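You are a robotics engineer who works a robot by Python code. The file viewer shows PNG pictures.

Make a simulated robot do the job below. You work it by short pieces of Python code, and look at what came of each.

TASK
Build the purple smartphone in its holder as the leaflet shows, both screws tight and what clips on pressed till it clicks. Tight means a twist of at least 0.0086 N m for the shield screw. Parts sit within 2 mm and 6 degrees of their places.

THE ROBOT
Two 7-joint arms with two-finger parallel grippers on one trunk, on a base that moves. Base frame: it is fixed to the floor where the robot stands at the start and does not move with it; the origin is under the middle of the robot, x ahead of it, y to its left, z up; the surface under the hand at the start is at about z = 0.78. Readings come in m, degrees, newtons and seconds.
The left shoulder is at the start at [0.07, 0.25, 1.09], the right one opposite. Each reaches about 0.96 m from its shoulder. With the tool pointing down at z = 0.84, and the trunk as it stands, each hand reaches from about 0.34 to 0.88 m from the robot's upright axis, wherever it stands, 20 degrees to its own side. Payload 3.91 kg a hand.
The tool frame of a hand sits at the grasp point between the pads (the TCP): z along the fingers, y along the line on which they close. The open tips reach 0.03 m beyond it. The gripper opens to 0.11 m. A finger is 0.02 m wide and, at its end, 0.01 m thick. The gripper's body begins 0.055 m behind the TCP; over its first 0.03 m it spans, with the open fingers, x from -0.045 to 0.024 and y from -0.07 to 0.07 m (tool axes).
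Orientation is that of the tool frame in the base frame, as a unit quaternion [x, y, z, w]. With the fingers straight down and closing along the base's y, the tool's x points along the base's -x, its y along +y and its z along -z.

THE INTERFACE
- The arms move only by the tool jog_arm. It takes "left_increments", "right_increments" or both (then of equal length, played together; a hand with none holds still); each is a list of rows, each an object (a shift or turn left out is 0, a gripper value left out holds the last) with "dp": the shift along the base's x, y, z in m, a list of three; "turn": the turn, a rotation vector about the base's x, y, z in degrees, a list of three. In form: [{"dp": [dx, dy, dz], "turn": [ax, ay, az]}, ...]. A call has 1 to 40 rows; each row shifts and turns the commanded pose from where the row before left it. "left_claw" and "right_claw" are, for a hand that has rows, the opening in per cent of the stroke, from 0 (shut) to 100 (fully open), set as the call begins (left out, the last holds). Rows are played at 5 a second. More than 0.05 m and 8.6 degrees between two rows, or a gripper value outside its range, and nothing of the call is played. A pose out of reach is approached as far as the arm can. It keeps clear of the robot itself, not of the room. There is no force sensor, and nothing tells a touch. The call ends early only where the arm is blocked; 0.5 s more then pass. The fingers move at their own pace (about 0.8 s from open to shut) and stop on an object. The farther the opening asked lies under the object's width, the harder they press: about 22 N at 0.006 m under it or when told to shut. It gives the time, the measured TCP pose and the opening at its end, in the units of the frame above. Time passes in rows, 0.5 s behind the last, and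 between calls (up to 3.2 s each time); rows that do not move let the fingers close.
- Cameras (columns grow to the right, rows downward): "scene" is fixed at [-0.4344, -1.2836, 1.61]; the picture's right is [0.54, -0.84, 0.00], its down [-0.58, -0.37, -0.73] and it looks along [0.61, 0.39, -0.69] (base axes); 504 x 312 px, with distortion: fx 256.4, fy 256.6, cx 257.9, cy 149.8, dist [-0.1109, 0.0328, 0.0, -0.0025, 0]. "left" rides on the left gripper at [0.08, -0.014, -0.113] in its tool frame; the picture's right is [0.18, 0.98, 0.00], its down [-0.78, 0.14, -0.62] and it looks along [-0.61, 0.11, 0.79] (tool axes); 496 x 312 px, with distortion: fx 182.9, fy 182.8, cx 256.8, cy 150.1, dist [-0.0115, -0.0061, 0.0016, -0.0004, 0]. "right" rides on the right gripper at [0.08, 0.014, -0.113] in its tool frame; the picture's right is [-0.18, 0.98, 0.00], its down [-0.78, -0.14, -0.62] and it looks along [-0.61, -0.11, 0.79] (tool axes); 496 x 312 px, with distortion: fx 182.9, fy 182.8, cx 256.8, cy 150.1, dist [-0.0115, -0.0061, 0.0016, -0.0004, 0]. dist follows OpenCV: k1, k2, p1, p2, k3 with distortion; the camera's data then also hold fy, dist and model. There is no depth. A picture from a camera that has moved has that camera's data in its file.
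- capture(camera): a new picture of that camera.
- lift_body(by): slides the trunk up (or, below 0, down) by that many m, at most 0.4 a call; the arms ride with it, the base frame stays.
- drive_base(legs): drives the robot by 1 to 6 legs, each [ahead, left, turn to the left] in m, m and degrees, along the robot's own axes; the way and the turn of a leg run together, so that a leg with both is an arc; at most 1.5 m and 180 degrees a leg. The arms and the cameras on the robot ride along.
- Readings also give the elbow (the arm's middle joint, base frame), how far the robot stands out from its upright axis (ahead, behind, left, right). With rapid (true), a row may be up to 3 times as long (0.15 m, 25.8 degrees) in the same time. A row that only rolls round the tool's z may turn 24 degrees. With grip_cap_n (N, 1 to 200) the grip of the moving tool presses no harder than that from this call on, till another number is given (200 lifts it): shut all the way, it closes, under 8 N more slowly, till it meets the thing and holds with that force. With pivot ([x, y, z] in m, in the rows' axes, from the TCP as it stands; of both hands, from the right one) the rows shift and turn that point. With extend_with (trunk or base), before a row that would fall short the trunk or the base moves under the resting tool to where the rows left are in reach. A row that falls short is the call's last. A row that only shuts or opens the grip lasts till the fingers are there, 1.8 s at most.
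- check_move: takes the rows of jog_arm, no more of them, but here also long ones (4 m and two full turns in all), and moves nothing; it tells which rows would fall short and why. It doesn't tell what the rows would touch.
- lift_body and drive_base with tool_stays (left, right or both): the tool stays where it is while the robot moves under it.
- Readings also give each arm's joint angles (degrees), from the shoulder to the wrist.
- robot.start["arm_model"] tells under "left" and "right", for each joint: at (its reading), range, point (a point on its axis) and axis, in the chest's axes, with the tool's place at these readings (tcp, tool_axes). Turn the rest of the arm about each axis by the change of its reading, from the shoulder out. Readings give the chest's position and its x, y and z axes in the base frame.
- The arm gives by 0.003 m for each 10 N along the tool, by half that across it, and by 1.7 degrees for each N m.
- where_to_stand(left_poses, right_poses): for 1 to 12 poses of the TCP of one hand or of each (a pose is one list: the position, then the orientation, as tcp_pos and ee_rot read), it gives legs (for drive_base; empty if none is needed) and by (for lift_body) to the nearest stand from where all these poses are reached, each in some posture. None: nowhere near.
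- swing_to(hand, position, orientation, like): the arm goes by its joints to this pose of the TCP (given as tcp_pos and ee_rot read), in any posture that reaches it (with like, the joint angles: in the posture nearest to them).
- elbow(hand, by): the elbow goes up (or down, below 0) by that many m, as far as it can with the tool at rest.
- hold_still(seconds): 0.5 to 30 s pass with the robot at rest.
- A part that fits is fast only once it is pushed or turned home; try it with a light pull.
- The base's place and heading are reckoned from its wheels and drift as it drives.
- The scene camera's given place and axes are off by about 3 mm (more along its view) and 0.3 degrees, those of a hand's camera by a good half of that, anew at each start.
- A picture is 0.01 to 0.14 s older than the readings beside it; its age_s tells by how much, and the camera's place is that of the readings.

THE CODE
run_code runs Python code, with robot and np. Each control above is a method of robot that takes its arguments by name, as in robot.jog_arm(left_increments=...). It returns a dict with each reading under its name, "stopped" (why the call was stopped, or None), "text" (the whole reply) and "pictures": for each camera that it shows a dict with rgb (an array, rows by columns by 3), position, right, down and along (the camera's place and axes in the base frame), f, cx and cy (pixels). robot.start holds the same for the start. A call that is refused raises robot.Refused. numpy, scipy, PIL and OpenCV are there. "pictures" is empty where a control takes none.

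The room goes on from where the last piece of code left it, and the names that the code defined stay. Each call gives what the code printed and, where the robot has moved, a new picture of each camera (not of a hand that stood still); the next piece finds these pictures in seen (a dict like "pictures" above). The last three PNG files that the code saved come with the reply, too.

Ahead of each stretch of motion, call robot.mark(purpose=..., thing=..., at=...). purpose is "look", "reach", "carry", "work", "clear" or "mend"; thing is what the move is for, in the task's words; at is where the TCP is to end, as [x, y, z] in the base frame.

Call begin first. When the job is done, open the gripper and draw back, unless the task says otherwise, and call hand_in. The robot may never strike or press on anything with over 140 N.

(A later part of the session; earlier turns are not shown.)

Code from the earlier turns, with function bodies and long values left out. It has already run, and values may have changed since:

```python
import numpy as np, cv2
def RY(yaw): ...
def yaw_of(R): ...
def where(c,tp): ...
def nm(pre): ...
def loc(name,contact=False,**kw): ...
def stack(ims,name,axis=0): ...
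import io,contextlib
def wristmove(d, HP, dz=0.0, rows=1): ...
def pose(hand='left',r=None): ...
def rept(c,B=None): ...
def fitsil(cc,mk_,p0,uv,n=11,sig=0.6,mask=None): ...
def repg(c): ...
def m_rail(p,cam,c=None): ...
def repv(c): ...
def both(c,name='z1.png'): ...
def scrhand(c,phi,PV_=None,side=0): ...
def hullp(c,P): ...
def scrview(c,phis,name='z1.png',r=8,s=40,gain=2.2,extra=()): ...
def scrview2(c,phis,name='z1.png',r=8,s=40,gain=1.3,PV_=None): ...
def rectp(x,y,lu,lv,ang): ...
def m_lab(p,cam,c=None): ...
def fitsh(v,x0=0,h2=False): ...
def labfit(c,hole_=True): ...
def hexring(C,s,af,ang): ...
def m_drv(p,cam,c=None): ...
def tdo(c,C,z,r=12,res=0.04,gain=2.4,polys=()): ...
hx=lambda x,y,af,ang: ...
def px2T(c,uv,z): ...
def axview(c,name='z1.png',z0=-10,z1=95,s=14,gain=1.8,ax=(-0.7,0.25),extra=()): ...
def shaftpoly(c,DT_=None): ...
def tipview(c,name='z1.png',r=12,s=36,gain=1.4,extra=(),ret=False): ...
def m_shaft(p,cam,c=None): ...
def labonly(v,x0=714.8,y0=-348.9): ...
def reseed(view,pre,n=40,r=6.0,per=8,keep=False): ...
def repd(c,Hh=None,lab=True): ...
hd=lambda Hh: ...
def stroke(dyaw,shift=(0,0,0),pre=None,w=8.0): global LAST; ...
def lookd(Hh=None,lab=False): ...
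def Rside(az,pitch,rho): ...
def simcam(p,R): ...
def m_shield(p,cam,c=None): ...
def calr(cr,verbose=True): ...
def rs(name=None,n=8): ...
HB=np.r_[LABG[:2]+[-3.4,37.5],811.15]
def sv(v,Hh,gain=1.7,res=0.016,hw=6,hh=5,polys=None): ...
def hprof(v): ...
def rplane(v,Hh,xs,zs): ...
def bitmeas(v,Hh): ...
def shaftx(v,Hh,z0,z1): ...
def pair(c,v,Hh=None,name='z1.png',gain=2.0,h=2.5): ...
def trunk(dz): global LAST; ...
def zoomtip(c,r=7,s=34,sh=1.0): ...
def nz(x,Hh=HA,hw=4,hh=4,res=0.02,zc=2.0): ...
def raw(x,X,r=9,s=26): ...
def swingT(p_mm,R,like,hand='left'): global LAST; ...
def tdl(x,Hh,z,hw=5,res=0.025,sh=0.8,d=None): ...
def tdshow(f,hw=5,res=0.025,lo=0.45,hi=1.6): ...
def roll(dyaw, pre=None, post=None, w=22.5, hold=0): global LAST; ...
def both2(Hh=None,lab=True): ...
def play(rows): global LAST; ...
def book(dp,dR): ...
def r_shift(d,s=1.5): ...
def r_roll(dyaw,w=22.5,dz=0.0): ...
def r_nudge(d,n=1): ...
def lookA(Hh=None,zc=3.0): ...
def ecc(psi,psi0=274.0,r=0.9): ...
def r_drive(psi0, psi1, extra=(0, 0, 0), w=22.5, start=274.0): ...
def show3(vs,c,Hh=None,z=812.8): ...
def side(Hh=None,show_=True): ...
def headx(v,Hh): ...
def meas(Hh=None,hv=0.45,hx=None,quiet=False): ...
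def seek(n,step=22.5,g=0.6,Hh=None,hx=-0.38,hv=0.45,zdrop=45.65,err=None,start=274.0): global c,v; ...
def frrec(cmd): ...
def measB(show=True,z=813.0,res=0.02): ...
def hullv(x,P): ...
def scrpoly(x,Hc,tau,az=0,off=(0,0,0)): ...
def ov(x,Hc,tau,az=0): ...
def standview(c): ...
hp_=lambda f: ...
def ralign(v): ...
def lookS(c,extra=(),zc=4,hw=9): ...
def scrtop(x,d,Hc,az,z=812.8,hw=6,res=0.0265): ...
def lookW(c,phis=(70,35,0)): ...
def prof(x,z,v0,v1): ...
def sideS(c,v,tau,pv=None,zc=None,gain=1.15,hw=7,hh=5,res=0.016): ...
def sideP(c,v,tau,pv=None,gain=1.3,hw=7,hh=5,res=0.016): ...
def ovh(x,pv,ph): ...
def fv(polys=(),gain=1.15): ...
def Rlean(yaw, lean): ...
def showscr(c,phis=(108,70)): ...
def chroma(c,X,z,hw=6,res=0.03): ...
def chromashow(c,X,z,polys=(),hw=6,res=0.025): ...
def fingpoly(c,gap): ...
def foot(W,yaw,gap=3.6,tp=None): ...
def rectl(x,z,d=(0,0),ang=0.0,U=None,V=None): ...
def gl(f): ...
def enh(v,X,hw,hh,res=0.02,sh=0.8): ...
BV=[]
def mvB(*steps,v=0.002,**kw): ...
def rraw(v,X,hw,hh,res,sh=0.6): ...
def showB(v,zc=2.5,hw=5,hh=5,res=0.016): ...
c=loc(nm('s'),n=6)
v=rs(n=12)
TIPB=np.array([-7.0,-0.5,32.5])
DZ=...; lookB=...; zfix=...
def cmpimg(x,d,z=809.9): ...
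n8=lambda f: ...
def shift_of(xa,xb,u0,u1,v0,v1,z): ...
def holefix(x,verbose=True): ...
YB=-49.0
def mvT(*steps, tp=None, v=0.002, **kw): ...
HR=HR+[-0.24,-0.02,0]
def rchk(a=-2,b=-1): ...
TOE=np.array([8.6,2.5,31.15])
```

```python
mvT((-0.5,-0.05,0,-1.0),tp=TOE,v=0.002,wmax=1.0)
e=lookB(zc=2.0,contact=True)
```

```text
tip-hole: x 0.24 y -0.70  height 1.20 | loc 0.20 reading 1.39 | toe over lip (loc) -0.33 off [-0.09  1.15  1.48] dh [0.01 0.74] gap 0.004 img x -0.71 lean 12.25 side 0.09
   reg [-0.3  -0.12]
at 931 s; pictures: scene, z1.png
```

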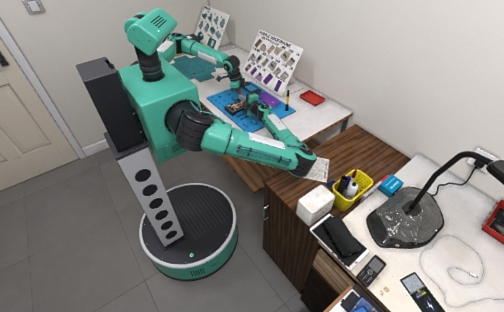

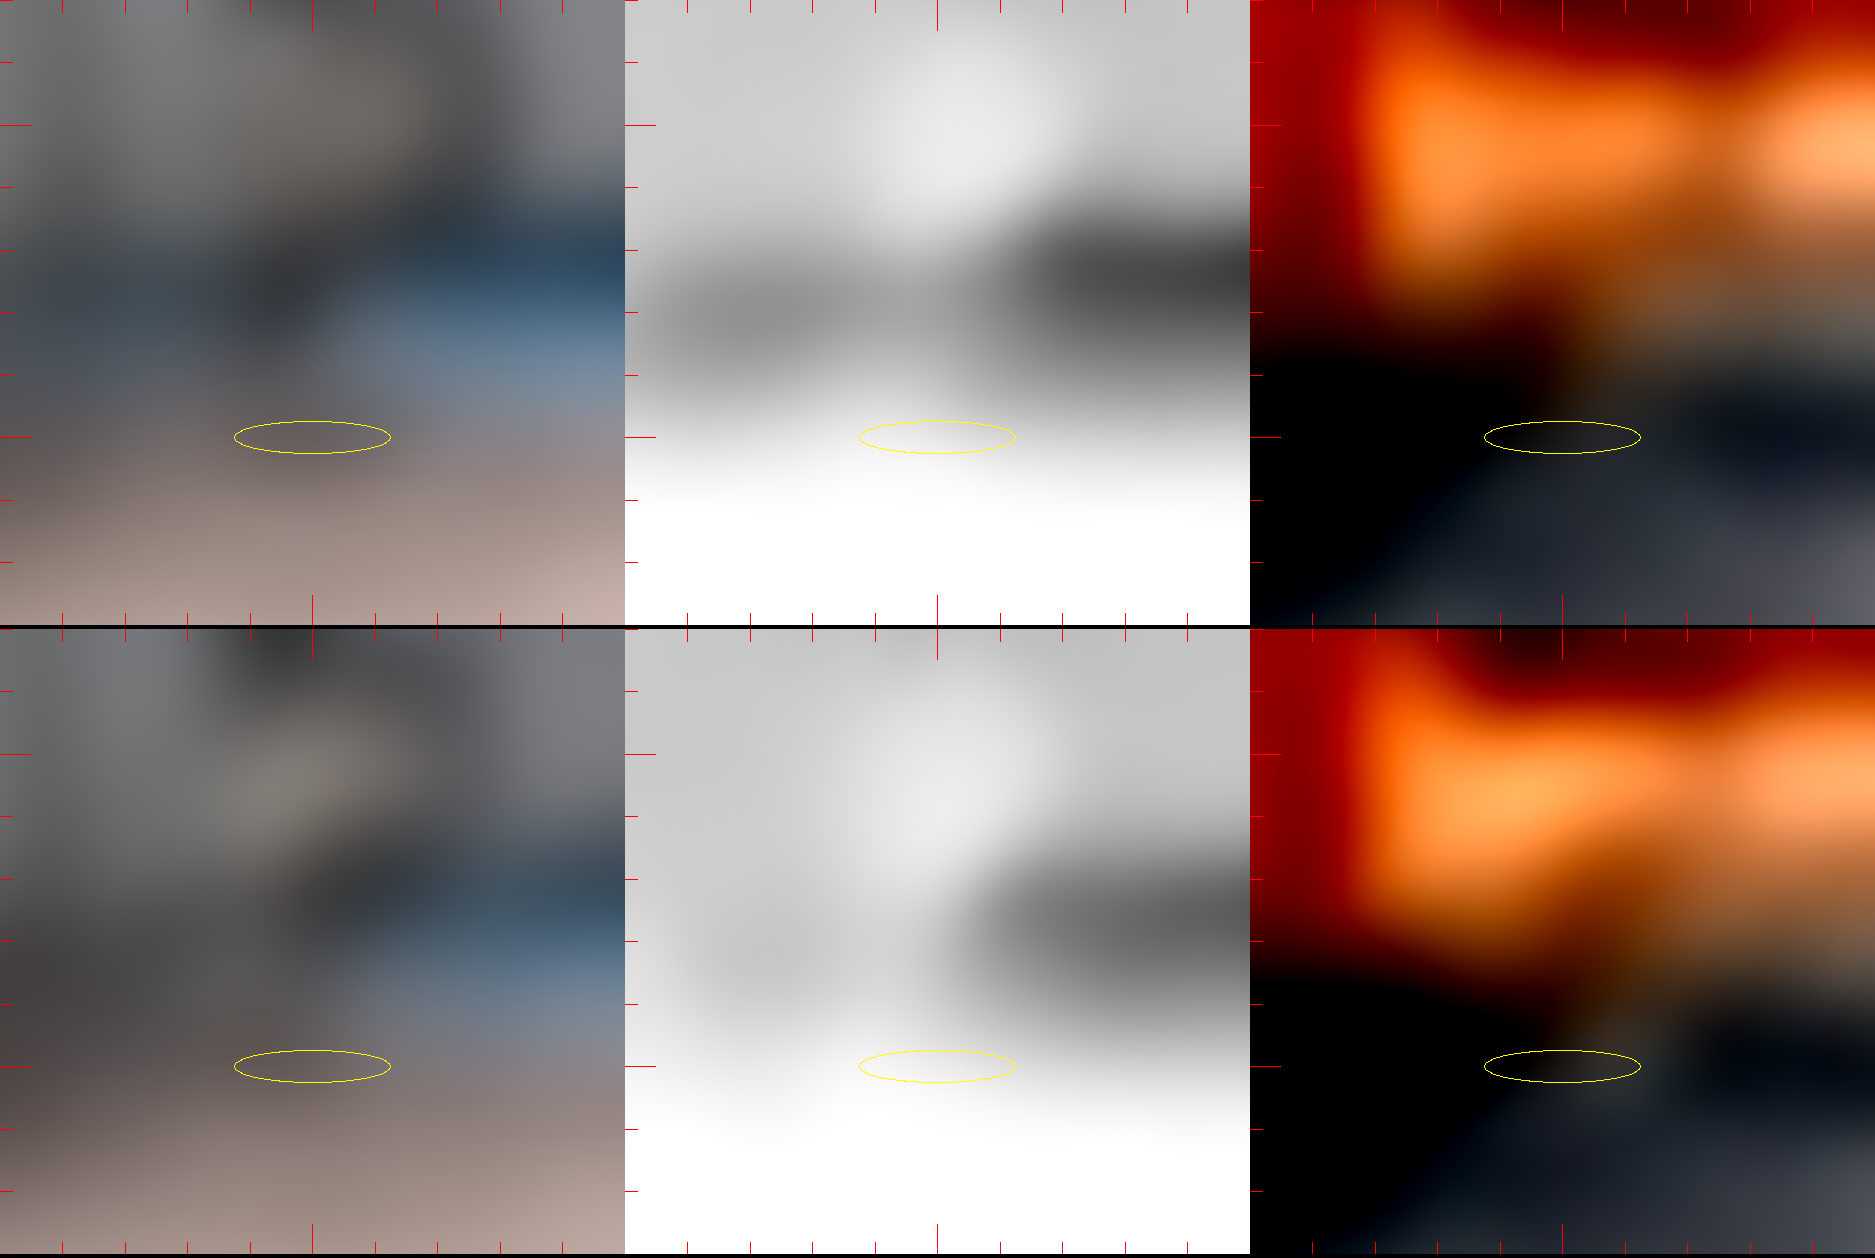

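```python
for b in BV[-5:]:
    x_=b[0]; print(x_['q'],'read lean %.2f side %.2f yaw %.2f'%(np.degrees(np.arcsin(-x_['Rt'][2,0])),np.degrees(x_['Rt'][2,1]),yaw_of(x_['Rt'])),'| loc %.2f %.2f %.2f'%(np.degrees(np.arcsin(-x_['R'][2,0])),np.degrees(x_['R'][2,1]),yaw_of(x_['R'])),(x_['tcp']*1e3).round(1),(x_['p']*1e3).round(2),len(x_['obs']))
for b in BV[-2:]: holefix(b[0]); print()
```

```text
[  89.2   48.6  -97.3  118.3 -100.1   69.  -156.5] read lean 15.25 side -0.41 yaw -49.03 | loc 15.14 -0.38 -49.11 [ 700.4 -299.1  843.5] [ 701.79 -299.27  842.7 ] 34
[  89.1   48.6  -97.4  118.1 -100.3   68.8 -156.6] read lean 15.37 side -0.21 yaw -48.90 | loc 15.21 -0.31 -49.09 [ 701.6 -297.4  841.2] [ 702.85 -298.46  841.31] 34
[  89.    48.5  -97.3  118.  -100.2   68.9 -156.7] read lean 15.23 side -0.42 yaw -48.97 | loc 15.15 -0.36 -48.98 [ 701.6 -297.5  841.1] [ 702.69 -298.38  841.2 ] 33
[  89.4   47.5  -97.5  117.2  -99.1   70.5 -156.8] read lean 13.41 side -0.41 yaw -48.85 | loc 13.40 -0.43 -48.87 [ 702.6 -299.1  842. ] [ 703.2  -299.34  840.98] 31
[  89.7   46.7  -97.7  116.8  -98.8   71.6 -156.5] read lean 12.32 side -0.01 yaw -49.09 | loc 12.25 0.09 -49.11 [ 702.3 -300.7  842.8] [ 703.14 -300.73  841.63] 30
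   lab [-0.07  0.89] res 0.19
   spk [-0.37  0.31] res 0.23
   jack [-0.23  0.3 ] res 0.39
   sock [-0.53 -0.02] res 0.26
   flexO [-0.33  0.49] res 0.17
   rimN [-1.1   0.86] res 0.20
   hole shift [-0.44  0.94] ang 0.41 scale 0.0008

   lab [0.25 0.48] res 0.17
   spk [-0.44  0.34] res 0.21
   jack [-0.32  0.28] res 0.38
   sock [-0.54 -0.02] res 0.25
   flexO [-0.23  0.33] res 0.17
   rimN [-1.65  0.84] res 0.18
   hole shift [0.02 0.75] ang 0.25 scale 0.0051
at 931 s; pictures: none, as the robot has not moved
```

```python
def lookB(contact=True,zc=2.0,verbose=False,toe0=-0.95):
    global c,v
    with contextlib.redirect_stdout(io.StringIO()): c=loc(nm('s'),n=6,contact=contact)
    pr,Rr=pose('left'); toe=where(c,[8.2,2.5,29.7])[2]-1.5-809.7
    buf=io.StringIO()
    with contextlib.redirect_stdout(buf): holefix(c,True)
    sc=float(buf.getvalue().split('scale')[-1]); dzs=-sc*135; dzt=toe0-toe; dz=dzs if toe0 is None or abs(dzt-dzs)>0.7 else 0.5*(dzs+dzt)
    x=zfix(c,c['p'][2]*1e3+dz); dh=holefix(x,verbose); c['d']=dh; H=HB+np.r_[dh,0]
    o=x['position']*1e3; r=H-o; t=where(x,TIPB)+r*(DZ[0]/r[2])-H; a=np.radians(YB+180); tt=np.array([t[0]*np.cos(a)+t[1]*np.sin(a),t[0]*np.sin(a)-t[1]*np.cos(a)])
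    print('tip-hole: x %.2f y %.2f  height %.2f | dz scale %.2f toe %.2f | reading %.2f off'%(tt[0],tt[1],t[2],dzs,dzt,(pr*1e3+Rr@TIPB)[2]-HB[2]),(c['off']+[0,0,dz]).round(2),'dh',dh.round(2),'gap',c['gap'],'img x %.2f'%(t[0]*0.994+t[1]*0.106),'lean %.2f'%np.degrees(np.arcsin(-c['R'][2,0])),'side %.2f'%np.degrees(c['R'][2,1]))
    v=rs(n=16); t_,q_=ralign(v); BV.append((c,v,tt,t)); print('   reg',t_.round(2))
    stack([showB(x[1],zc=zc) for x in BV[-2:]],'z1.png',axis=0); return np.array([tt[0],tt[1],t[2]])
e=lookB(); BV.pop()
mvT((0,0.45,0),tp=TOE,v=0.002)
e=lookB()
```

```text
tip-hole: x -0.37 y -0.65  height 0.55 | dz scale -0.69 toe -0.62 | reading 1.39 off [-0.09  1.15  0.83] dh [0.03 0.75] gap 0.004 img x -0.32 lean 12.25 side 0.09
   reg [-0.3  -0.12]
tip-hole: x -0.39 y -0.56  height 0.55 | dz scale -0.09 toe -0.04 | reading 1.37 off [-0.28  0.57  0.85] dh [-0.42  0.74] gap 0.0042 img x -0.24 lean 12.19 side -0.10
   reg [-0.29 -0.24]
at 932 s; pictures: scene, z1.png
```

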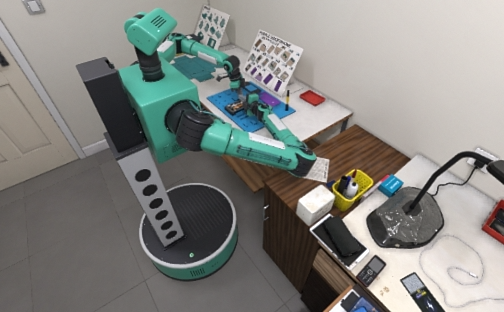

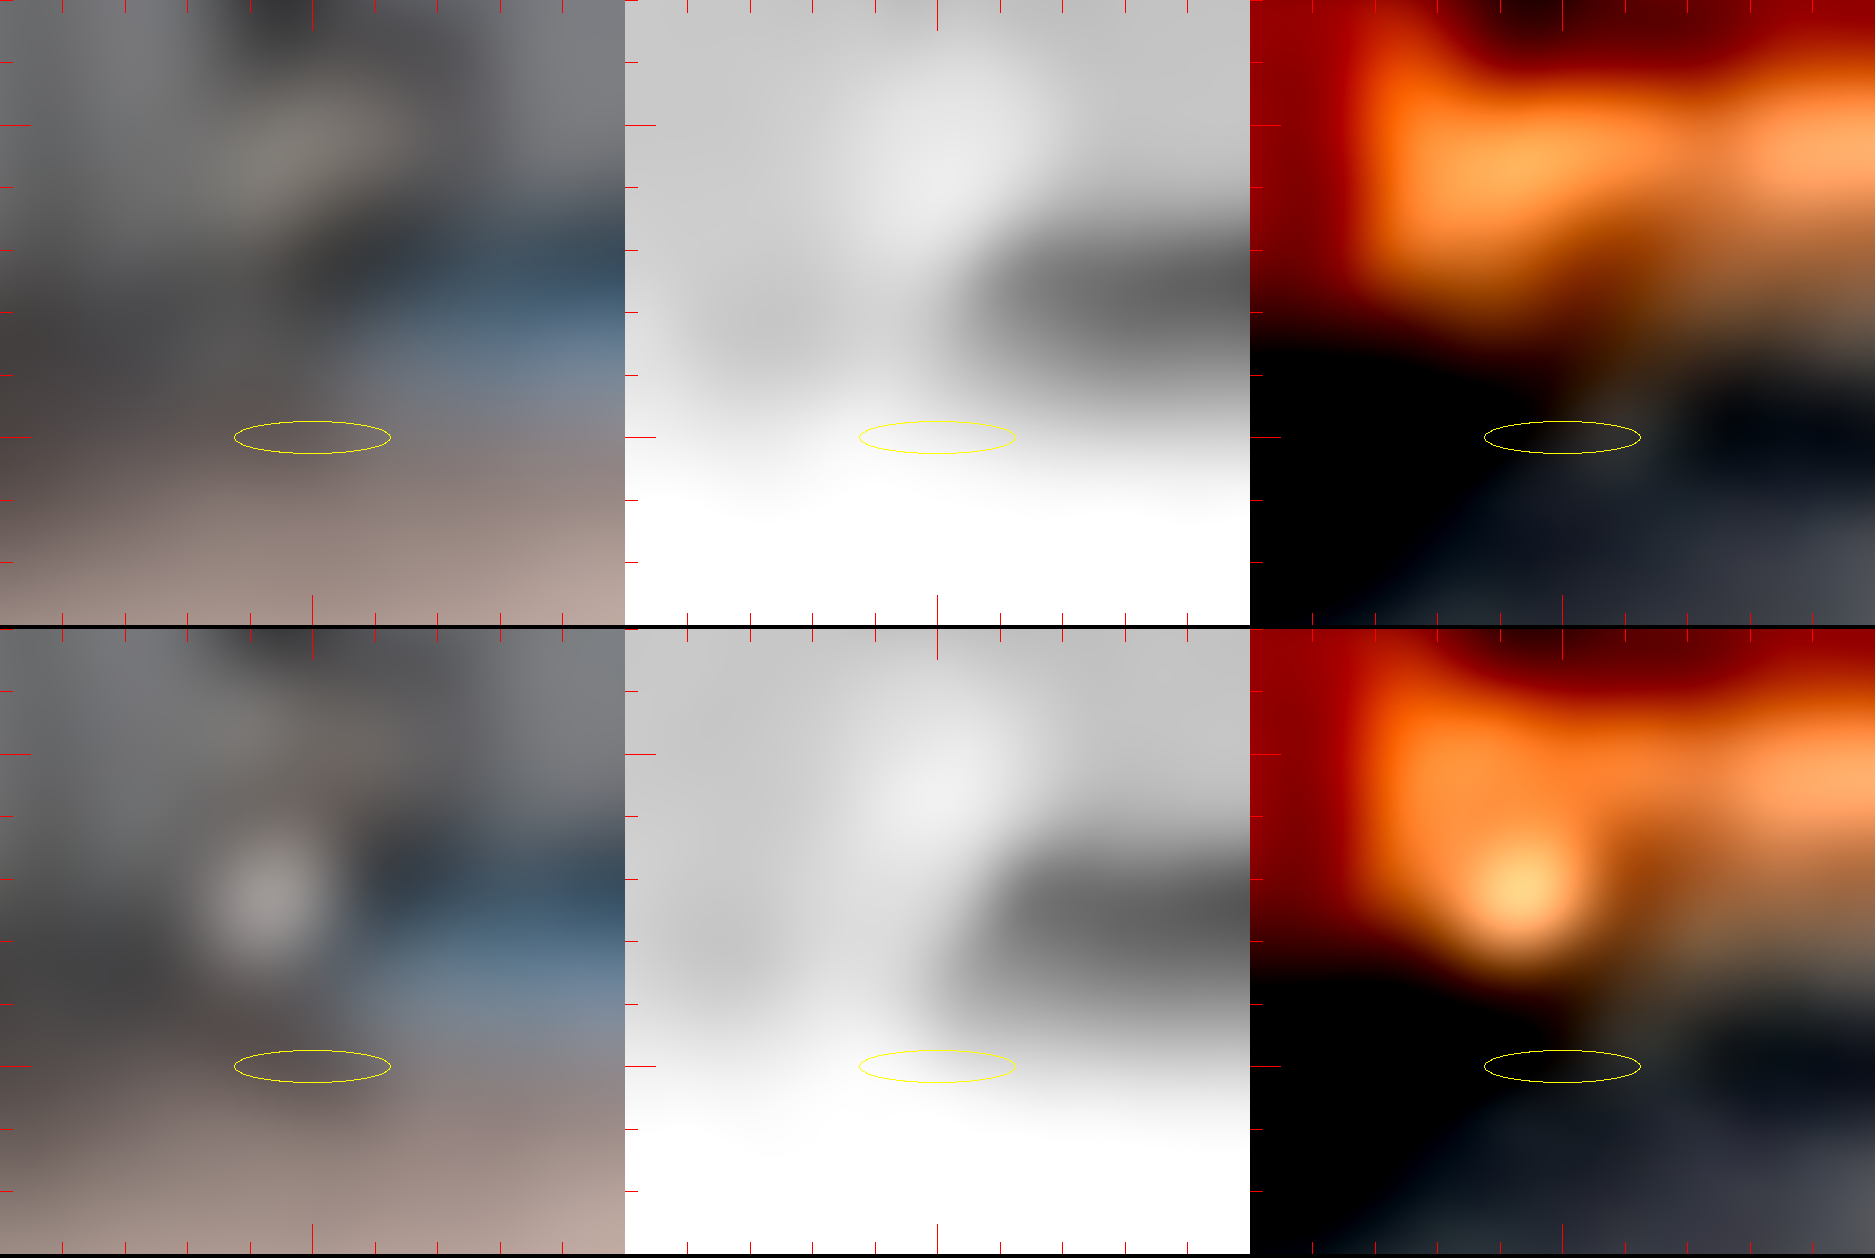

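```python
mvT((0,0.5,0),tp=TOE,v=0.002)
e=lookB()
```

```text
tip-hole: x -0.39 y -0.56  height 0.56 | dz scale -0.04 toe -0.01 | reading 1.37 off [-0.65  0.21  0.86] dh [-0.45  0.73] gap 0.0042 img x -0.24 lean 12.18 side -0.11
   reg [-0.31 -0.24]
at 932 s; pictures: scene, z1.png
```

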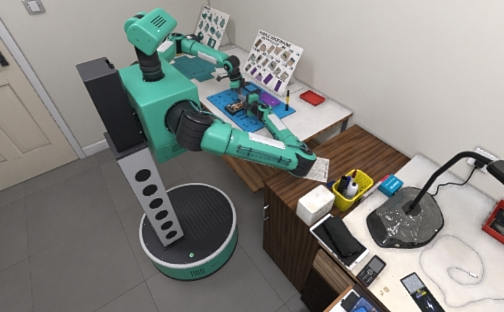

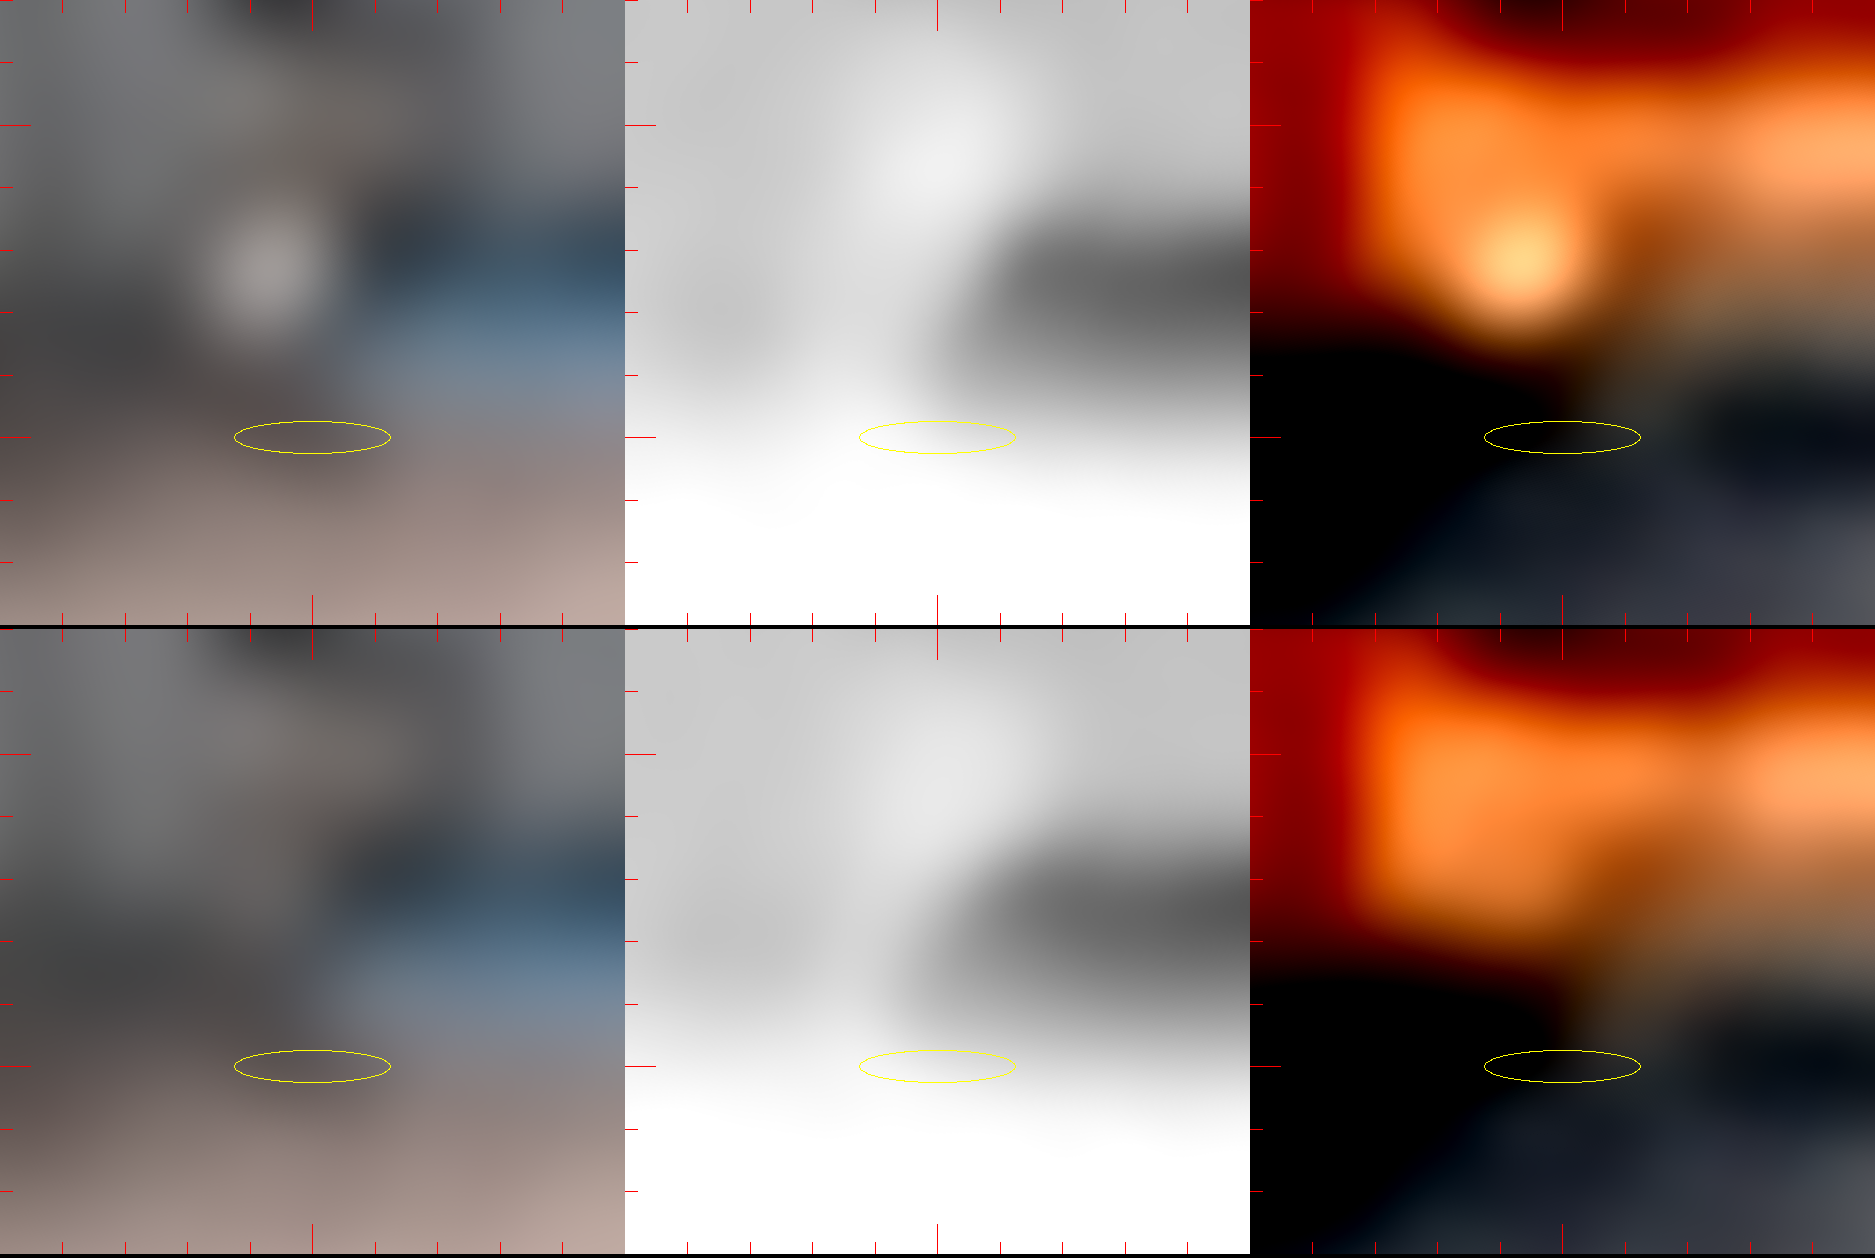

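```python
for i in range(3):
    mvT((0.05,0.3,0.25 if i==0 else 0),tp=TOE,v=0.002)
    e=lookB()
    if e[1]>-0.3: break
```

```text
tip-hole: x -0.87 y 0.03  height 0.47 | dz scale -0.04 toe 0.17 | reading -0.44 off [-0.08  0.06  0.52] dh [-0.51  0.85] gap 0.0042 img x 0.52 lean 12.18 side -0.18
   reg [-0.38  0.09]
at 933 s; pictures: scene, z1.png
```

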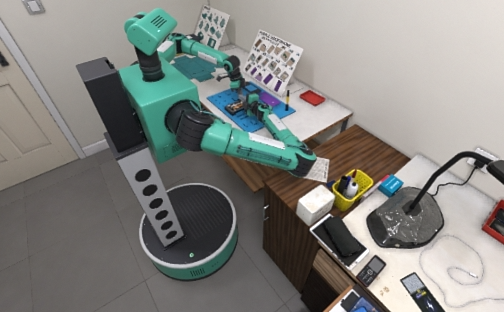

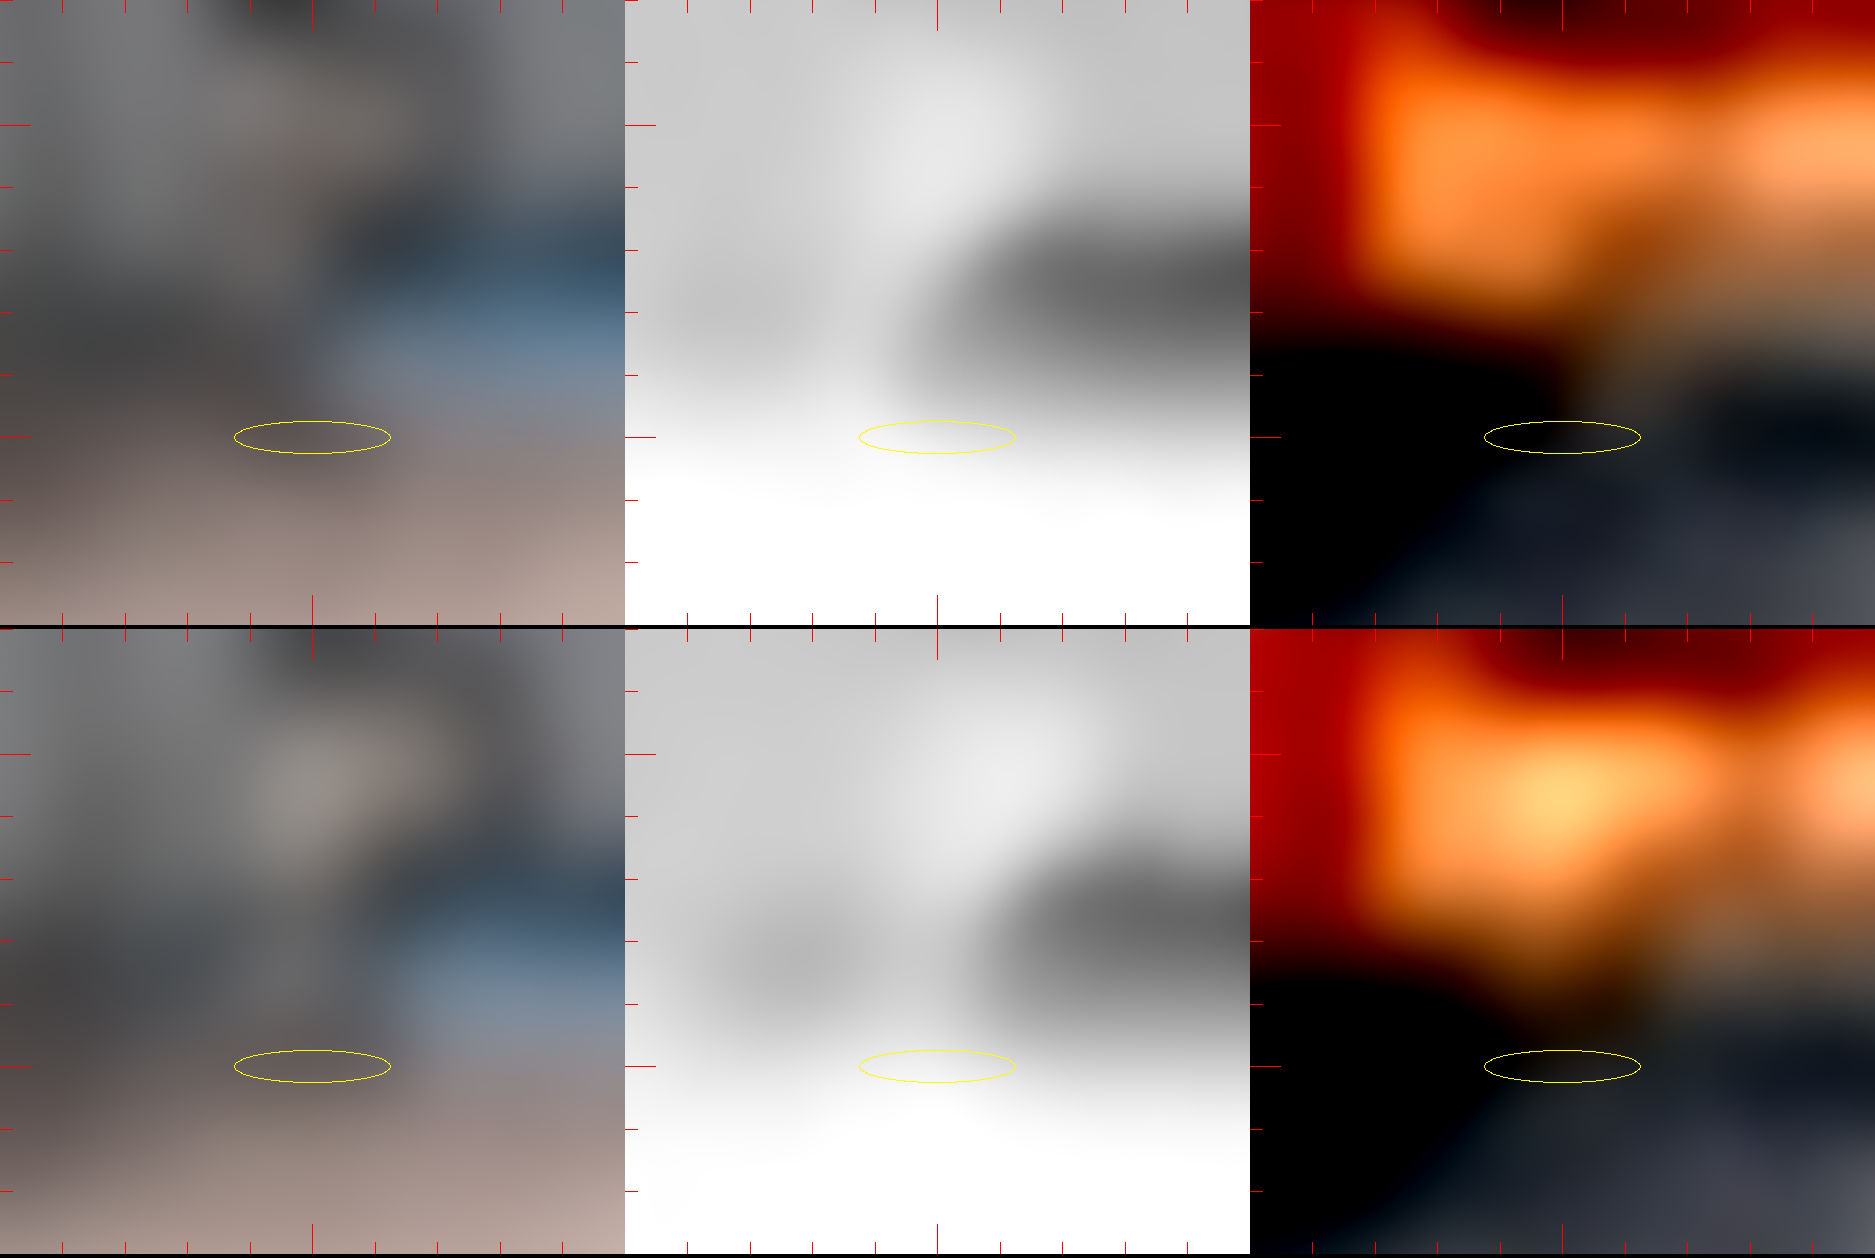

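```python
mvT((0.5,0,-0.1),tp=TOE,v=0.002)
e=lookB()
```

```text
tip-hole: x -0.93 y 0.30  height 0.48 | dz scale 0.03 toe 0.27 | reading -0.40 off [ 0.47 -0.28  0.61] dh [-0.59  0.75] gap 0.0042 img x 0.78 lean 12.26 side -0.23
   reg [-0.24 -0.18]
at 933 s; pictures: scene, z1.png
```

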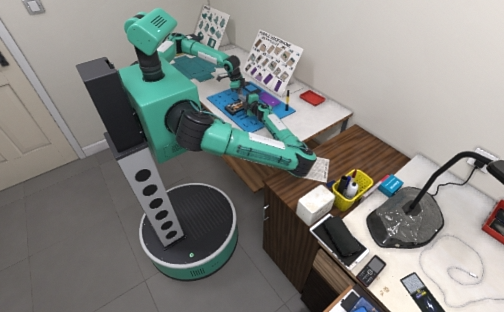

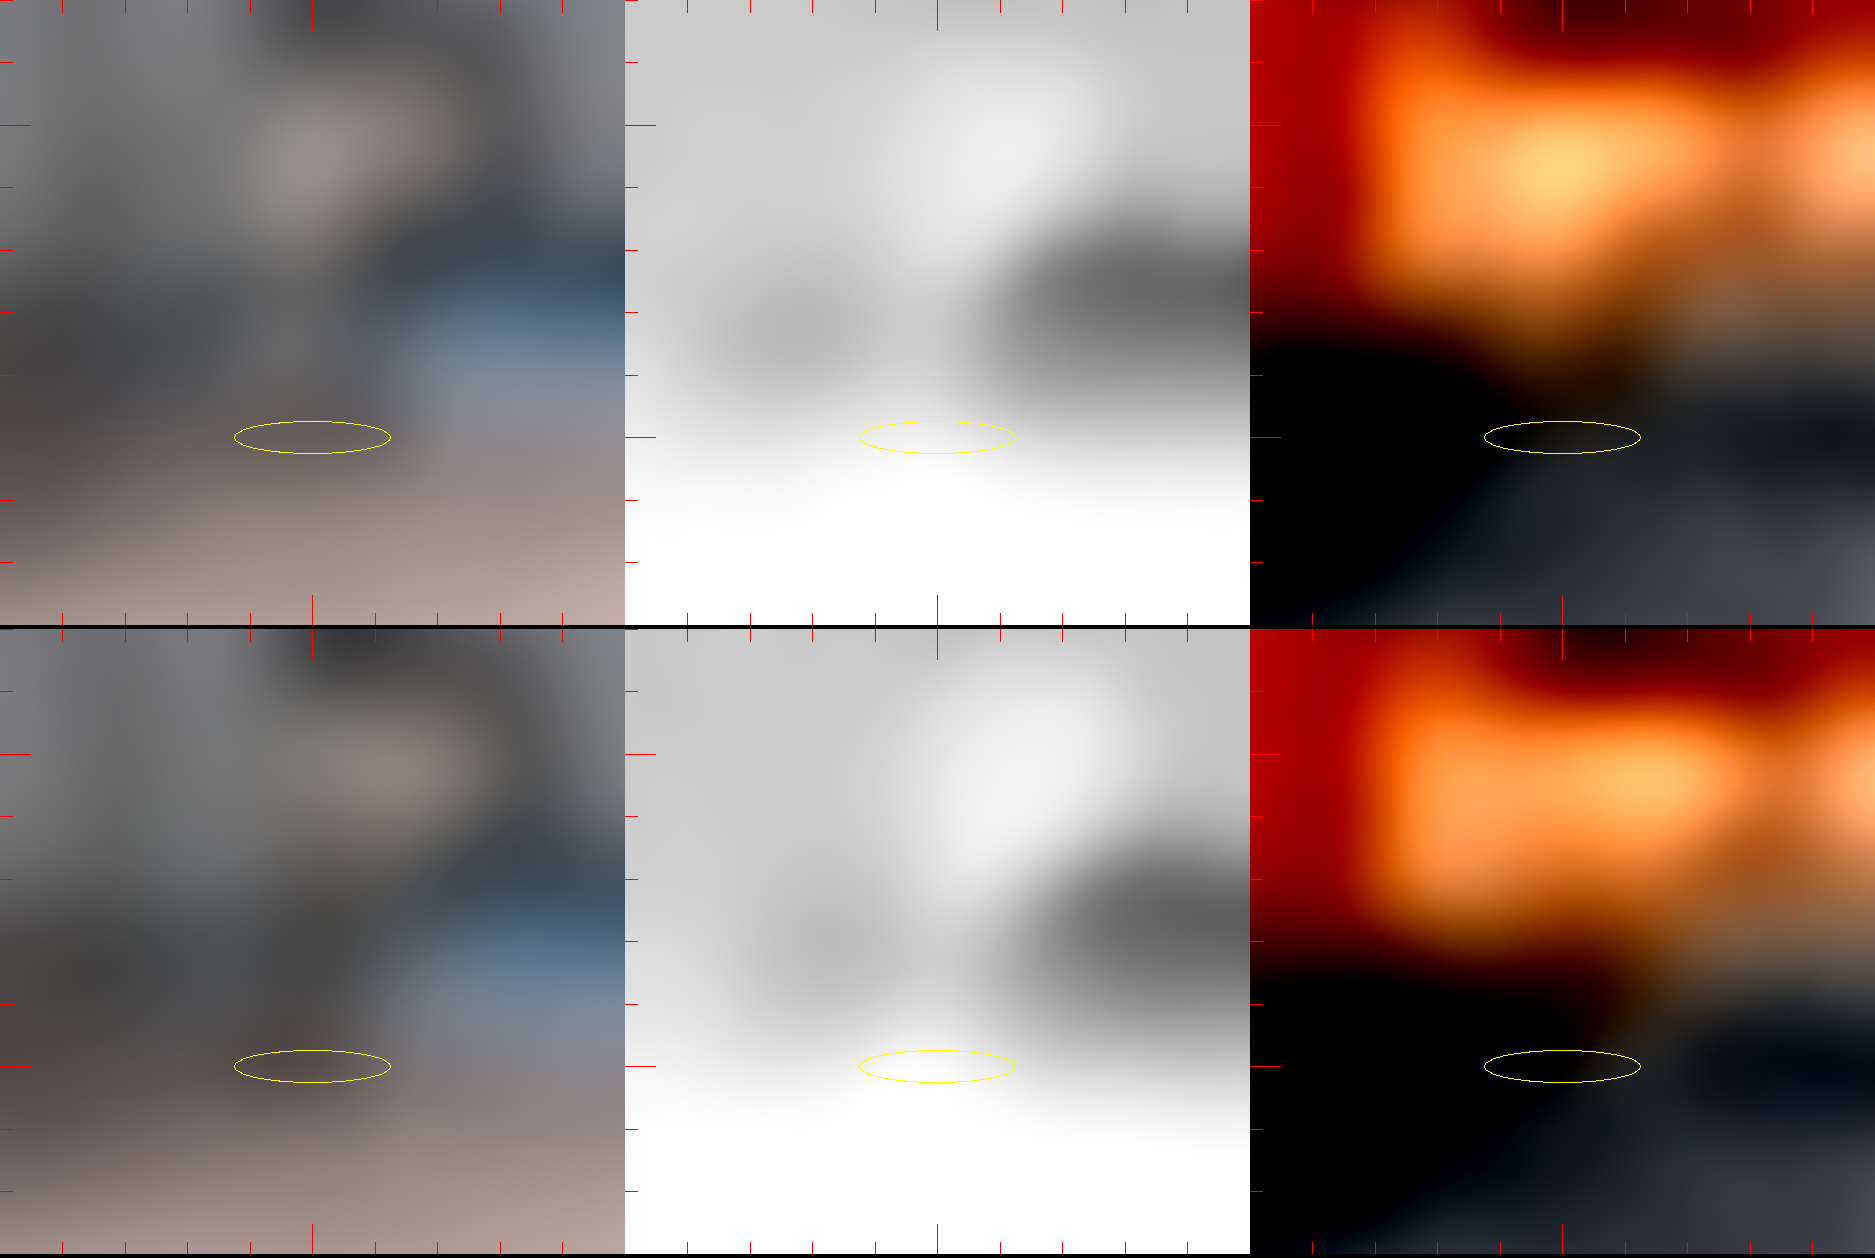

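```python
for i in range(3):
    mvT((0.35,-0.08,0),tp=TOE,v=0.002)
    e=lookB()
    if e[0]>-0.65: break
```

```text
tip-hole: x -0.77 y 0.07  height 0.46 | dz scale -0.04 toe 0.25 | reading -0.40 off [ 0.5  -0.45  0.58] dh [-0.53  0.8 ] gap 0.0042 img x 0.49 lean 12.26 side -0.21
   reg [-0.27 -0.21]
tip-hole: x -0.67 y 0.03  height 0.47 | dz scale -0.18 toe 0.10 | reading -0.40 off [ 0.7  -0.43  0.6 ] dh [-0.43  0.88] gap 0.0042 img x 0.40 lean 12.28 side -0.23
   reg [-0.31 -0.12]
tip-hole: x 0.61 y -0.45  height 0.47 | dz scale -0.19 toe 0.09 | reading 0.60 off [-0.21  0.01  0.59] dh [-0.42  0.87] gap 0.0042 img x -0.72 lean 12.29 side -0.23
   reg [-0.24 -0.12]
at 934 s; pictures: scene, z1.png
```

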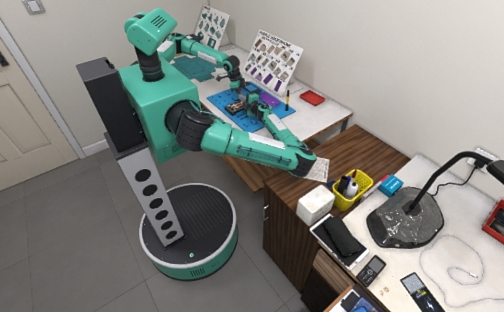

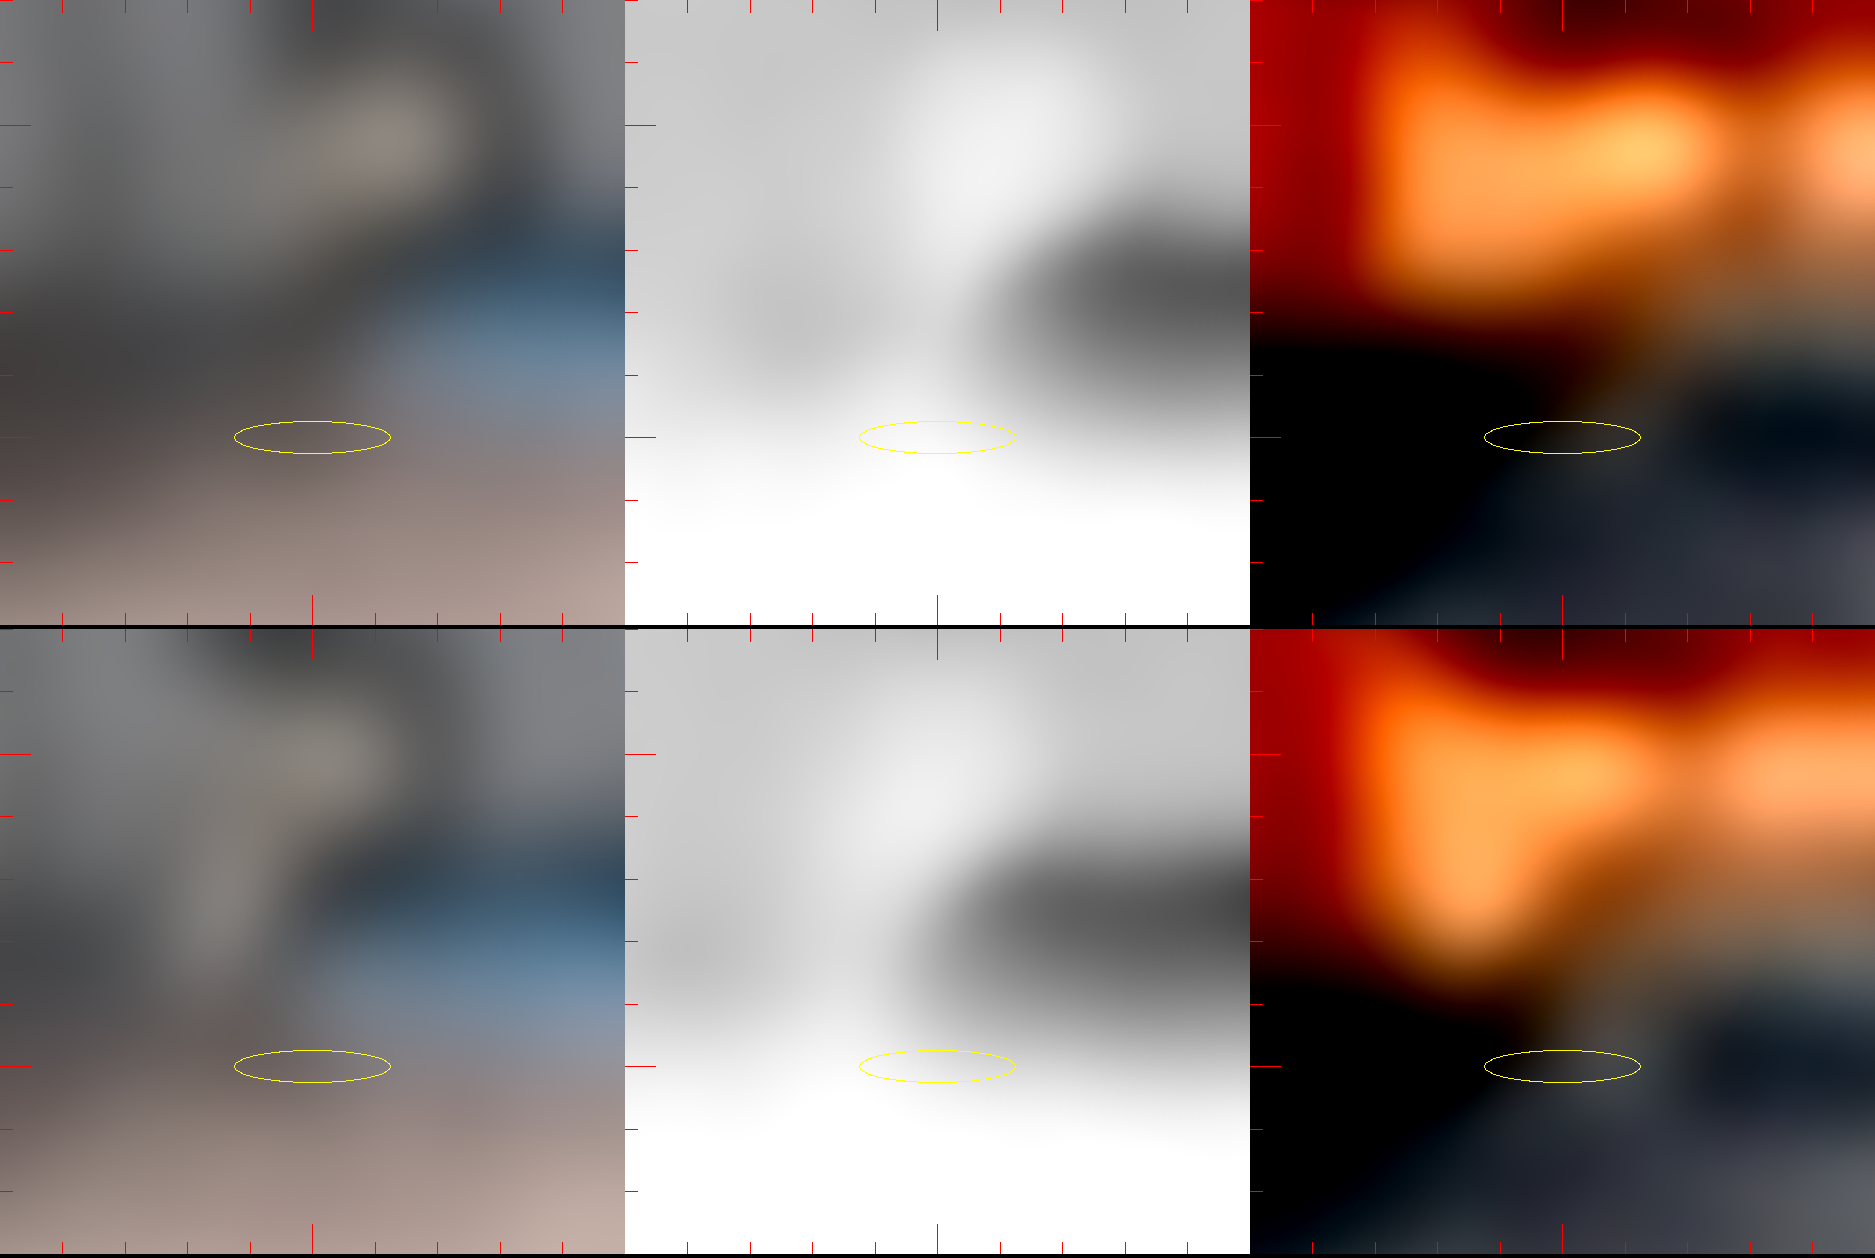

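```python
BIAS=np.array([0.40,-0.18])
def wr(dx,dy,dz=0.0): wristmove((RY(YB)@[dx,dy,0])[:2],TIPB,dz=dz)
for i in range(3):
    d=-(e[:2]+BIAS)+[0.1,0]
    if np.linalg.norm(d)<0.2: break
    wr(*(d*0.85)); print('wrist',(d*0.85).round(2)); e=lookB()
```

```text
wrist [-0.78  0.54]
tip-hole: x 0.64 y -0.41  height 0.50 | dz scale -0.19 toe -0.00 | reading 0.57 off [-0.99  0.23  0.5 ] dh [-0.44  0.88] gap 0.0042 img x -0.70 lean 12.21 side -0.21
   reg [-0.26 -0.14]
wrist [-0.8  0.5]
tip-hole: x 0.64 y -0.57  height 0.47 | dz scale -0.90 toe -0.53 | reading 0.65 off [-1.88  0.7   0.27] dh [0.1  0.79] gap 0.0042 img x -0.84 lean 12.48 side -0.11
   reg [-0.25 -0.21]
wrist [-0.8   0.64]
tip-hole: x -0.51 y 1.59  height 0.61 | dz scale 0.00 toe 0.19 | reading 0.37 off [-0.38  1.14  0.23] dh [-0.5   0.96] gap 0.0042 img x 1.59 lean 12.64 side -0.29
   reg [-0.42 -0.01]
at 935 s; pictures: scene, z1.png
```

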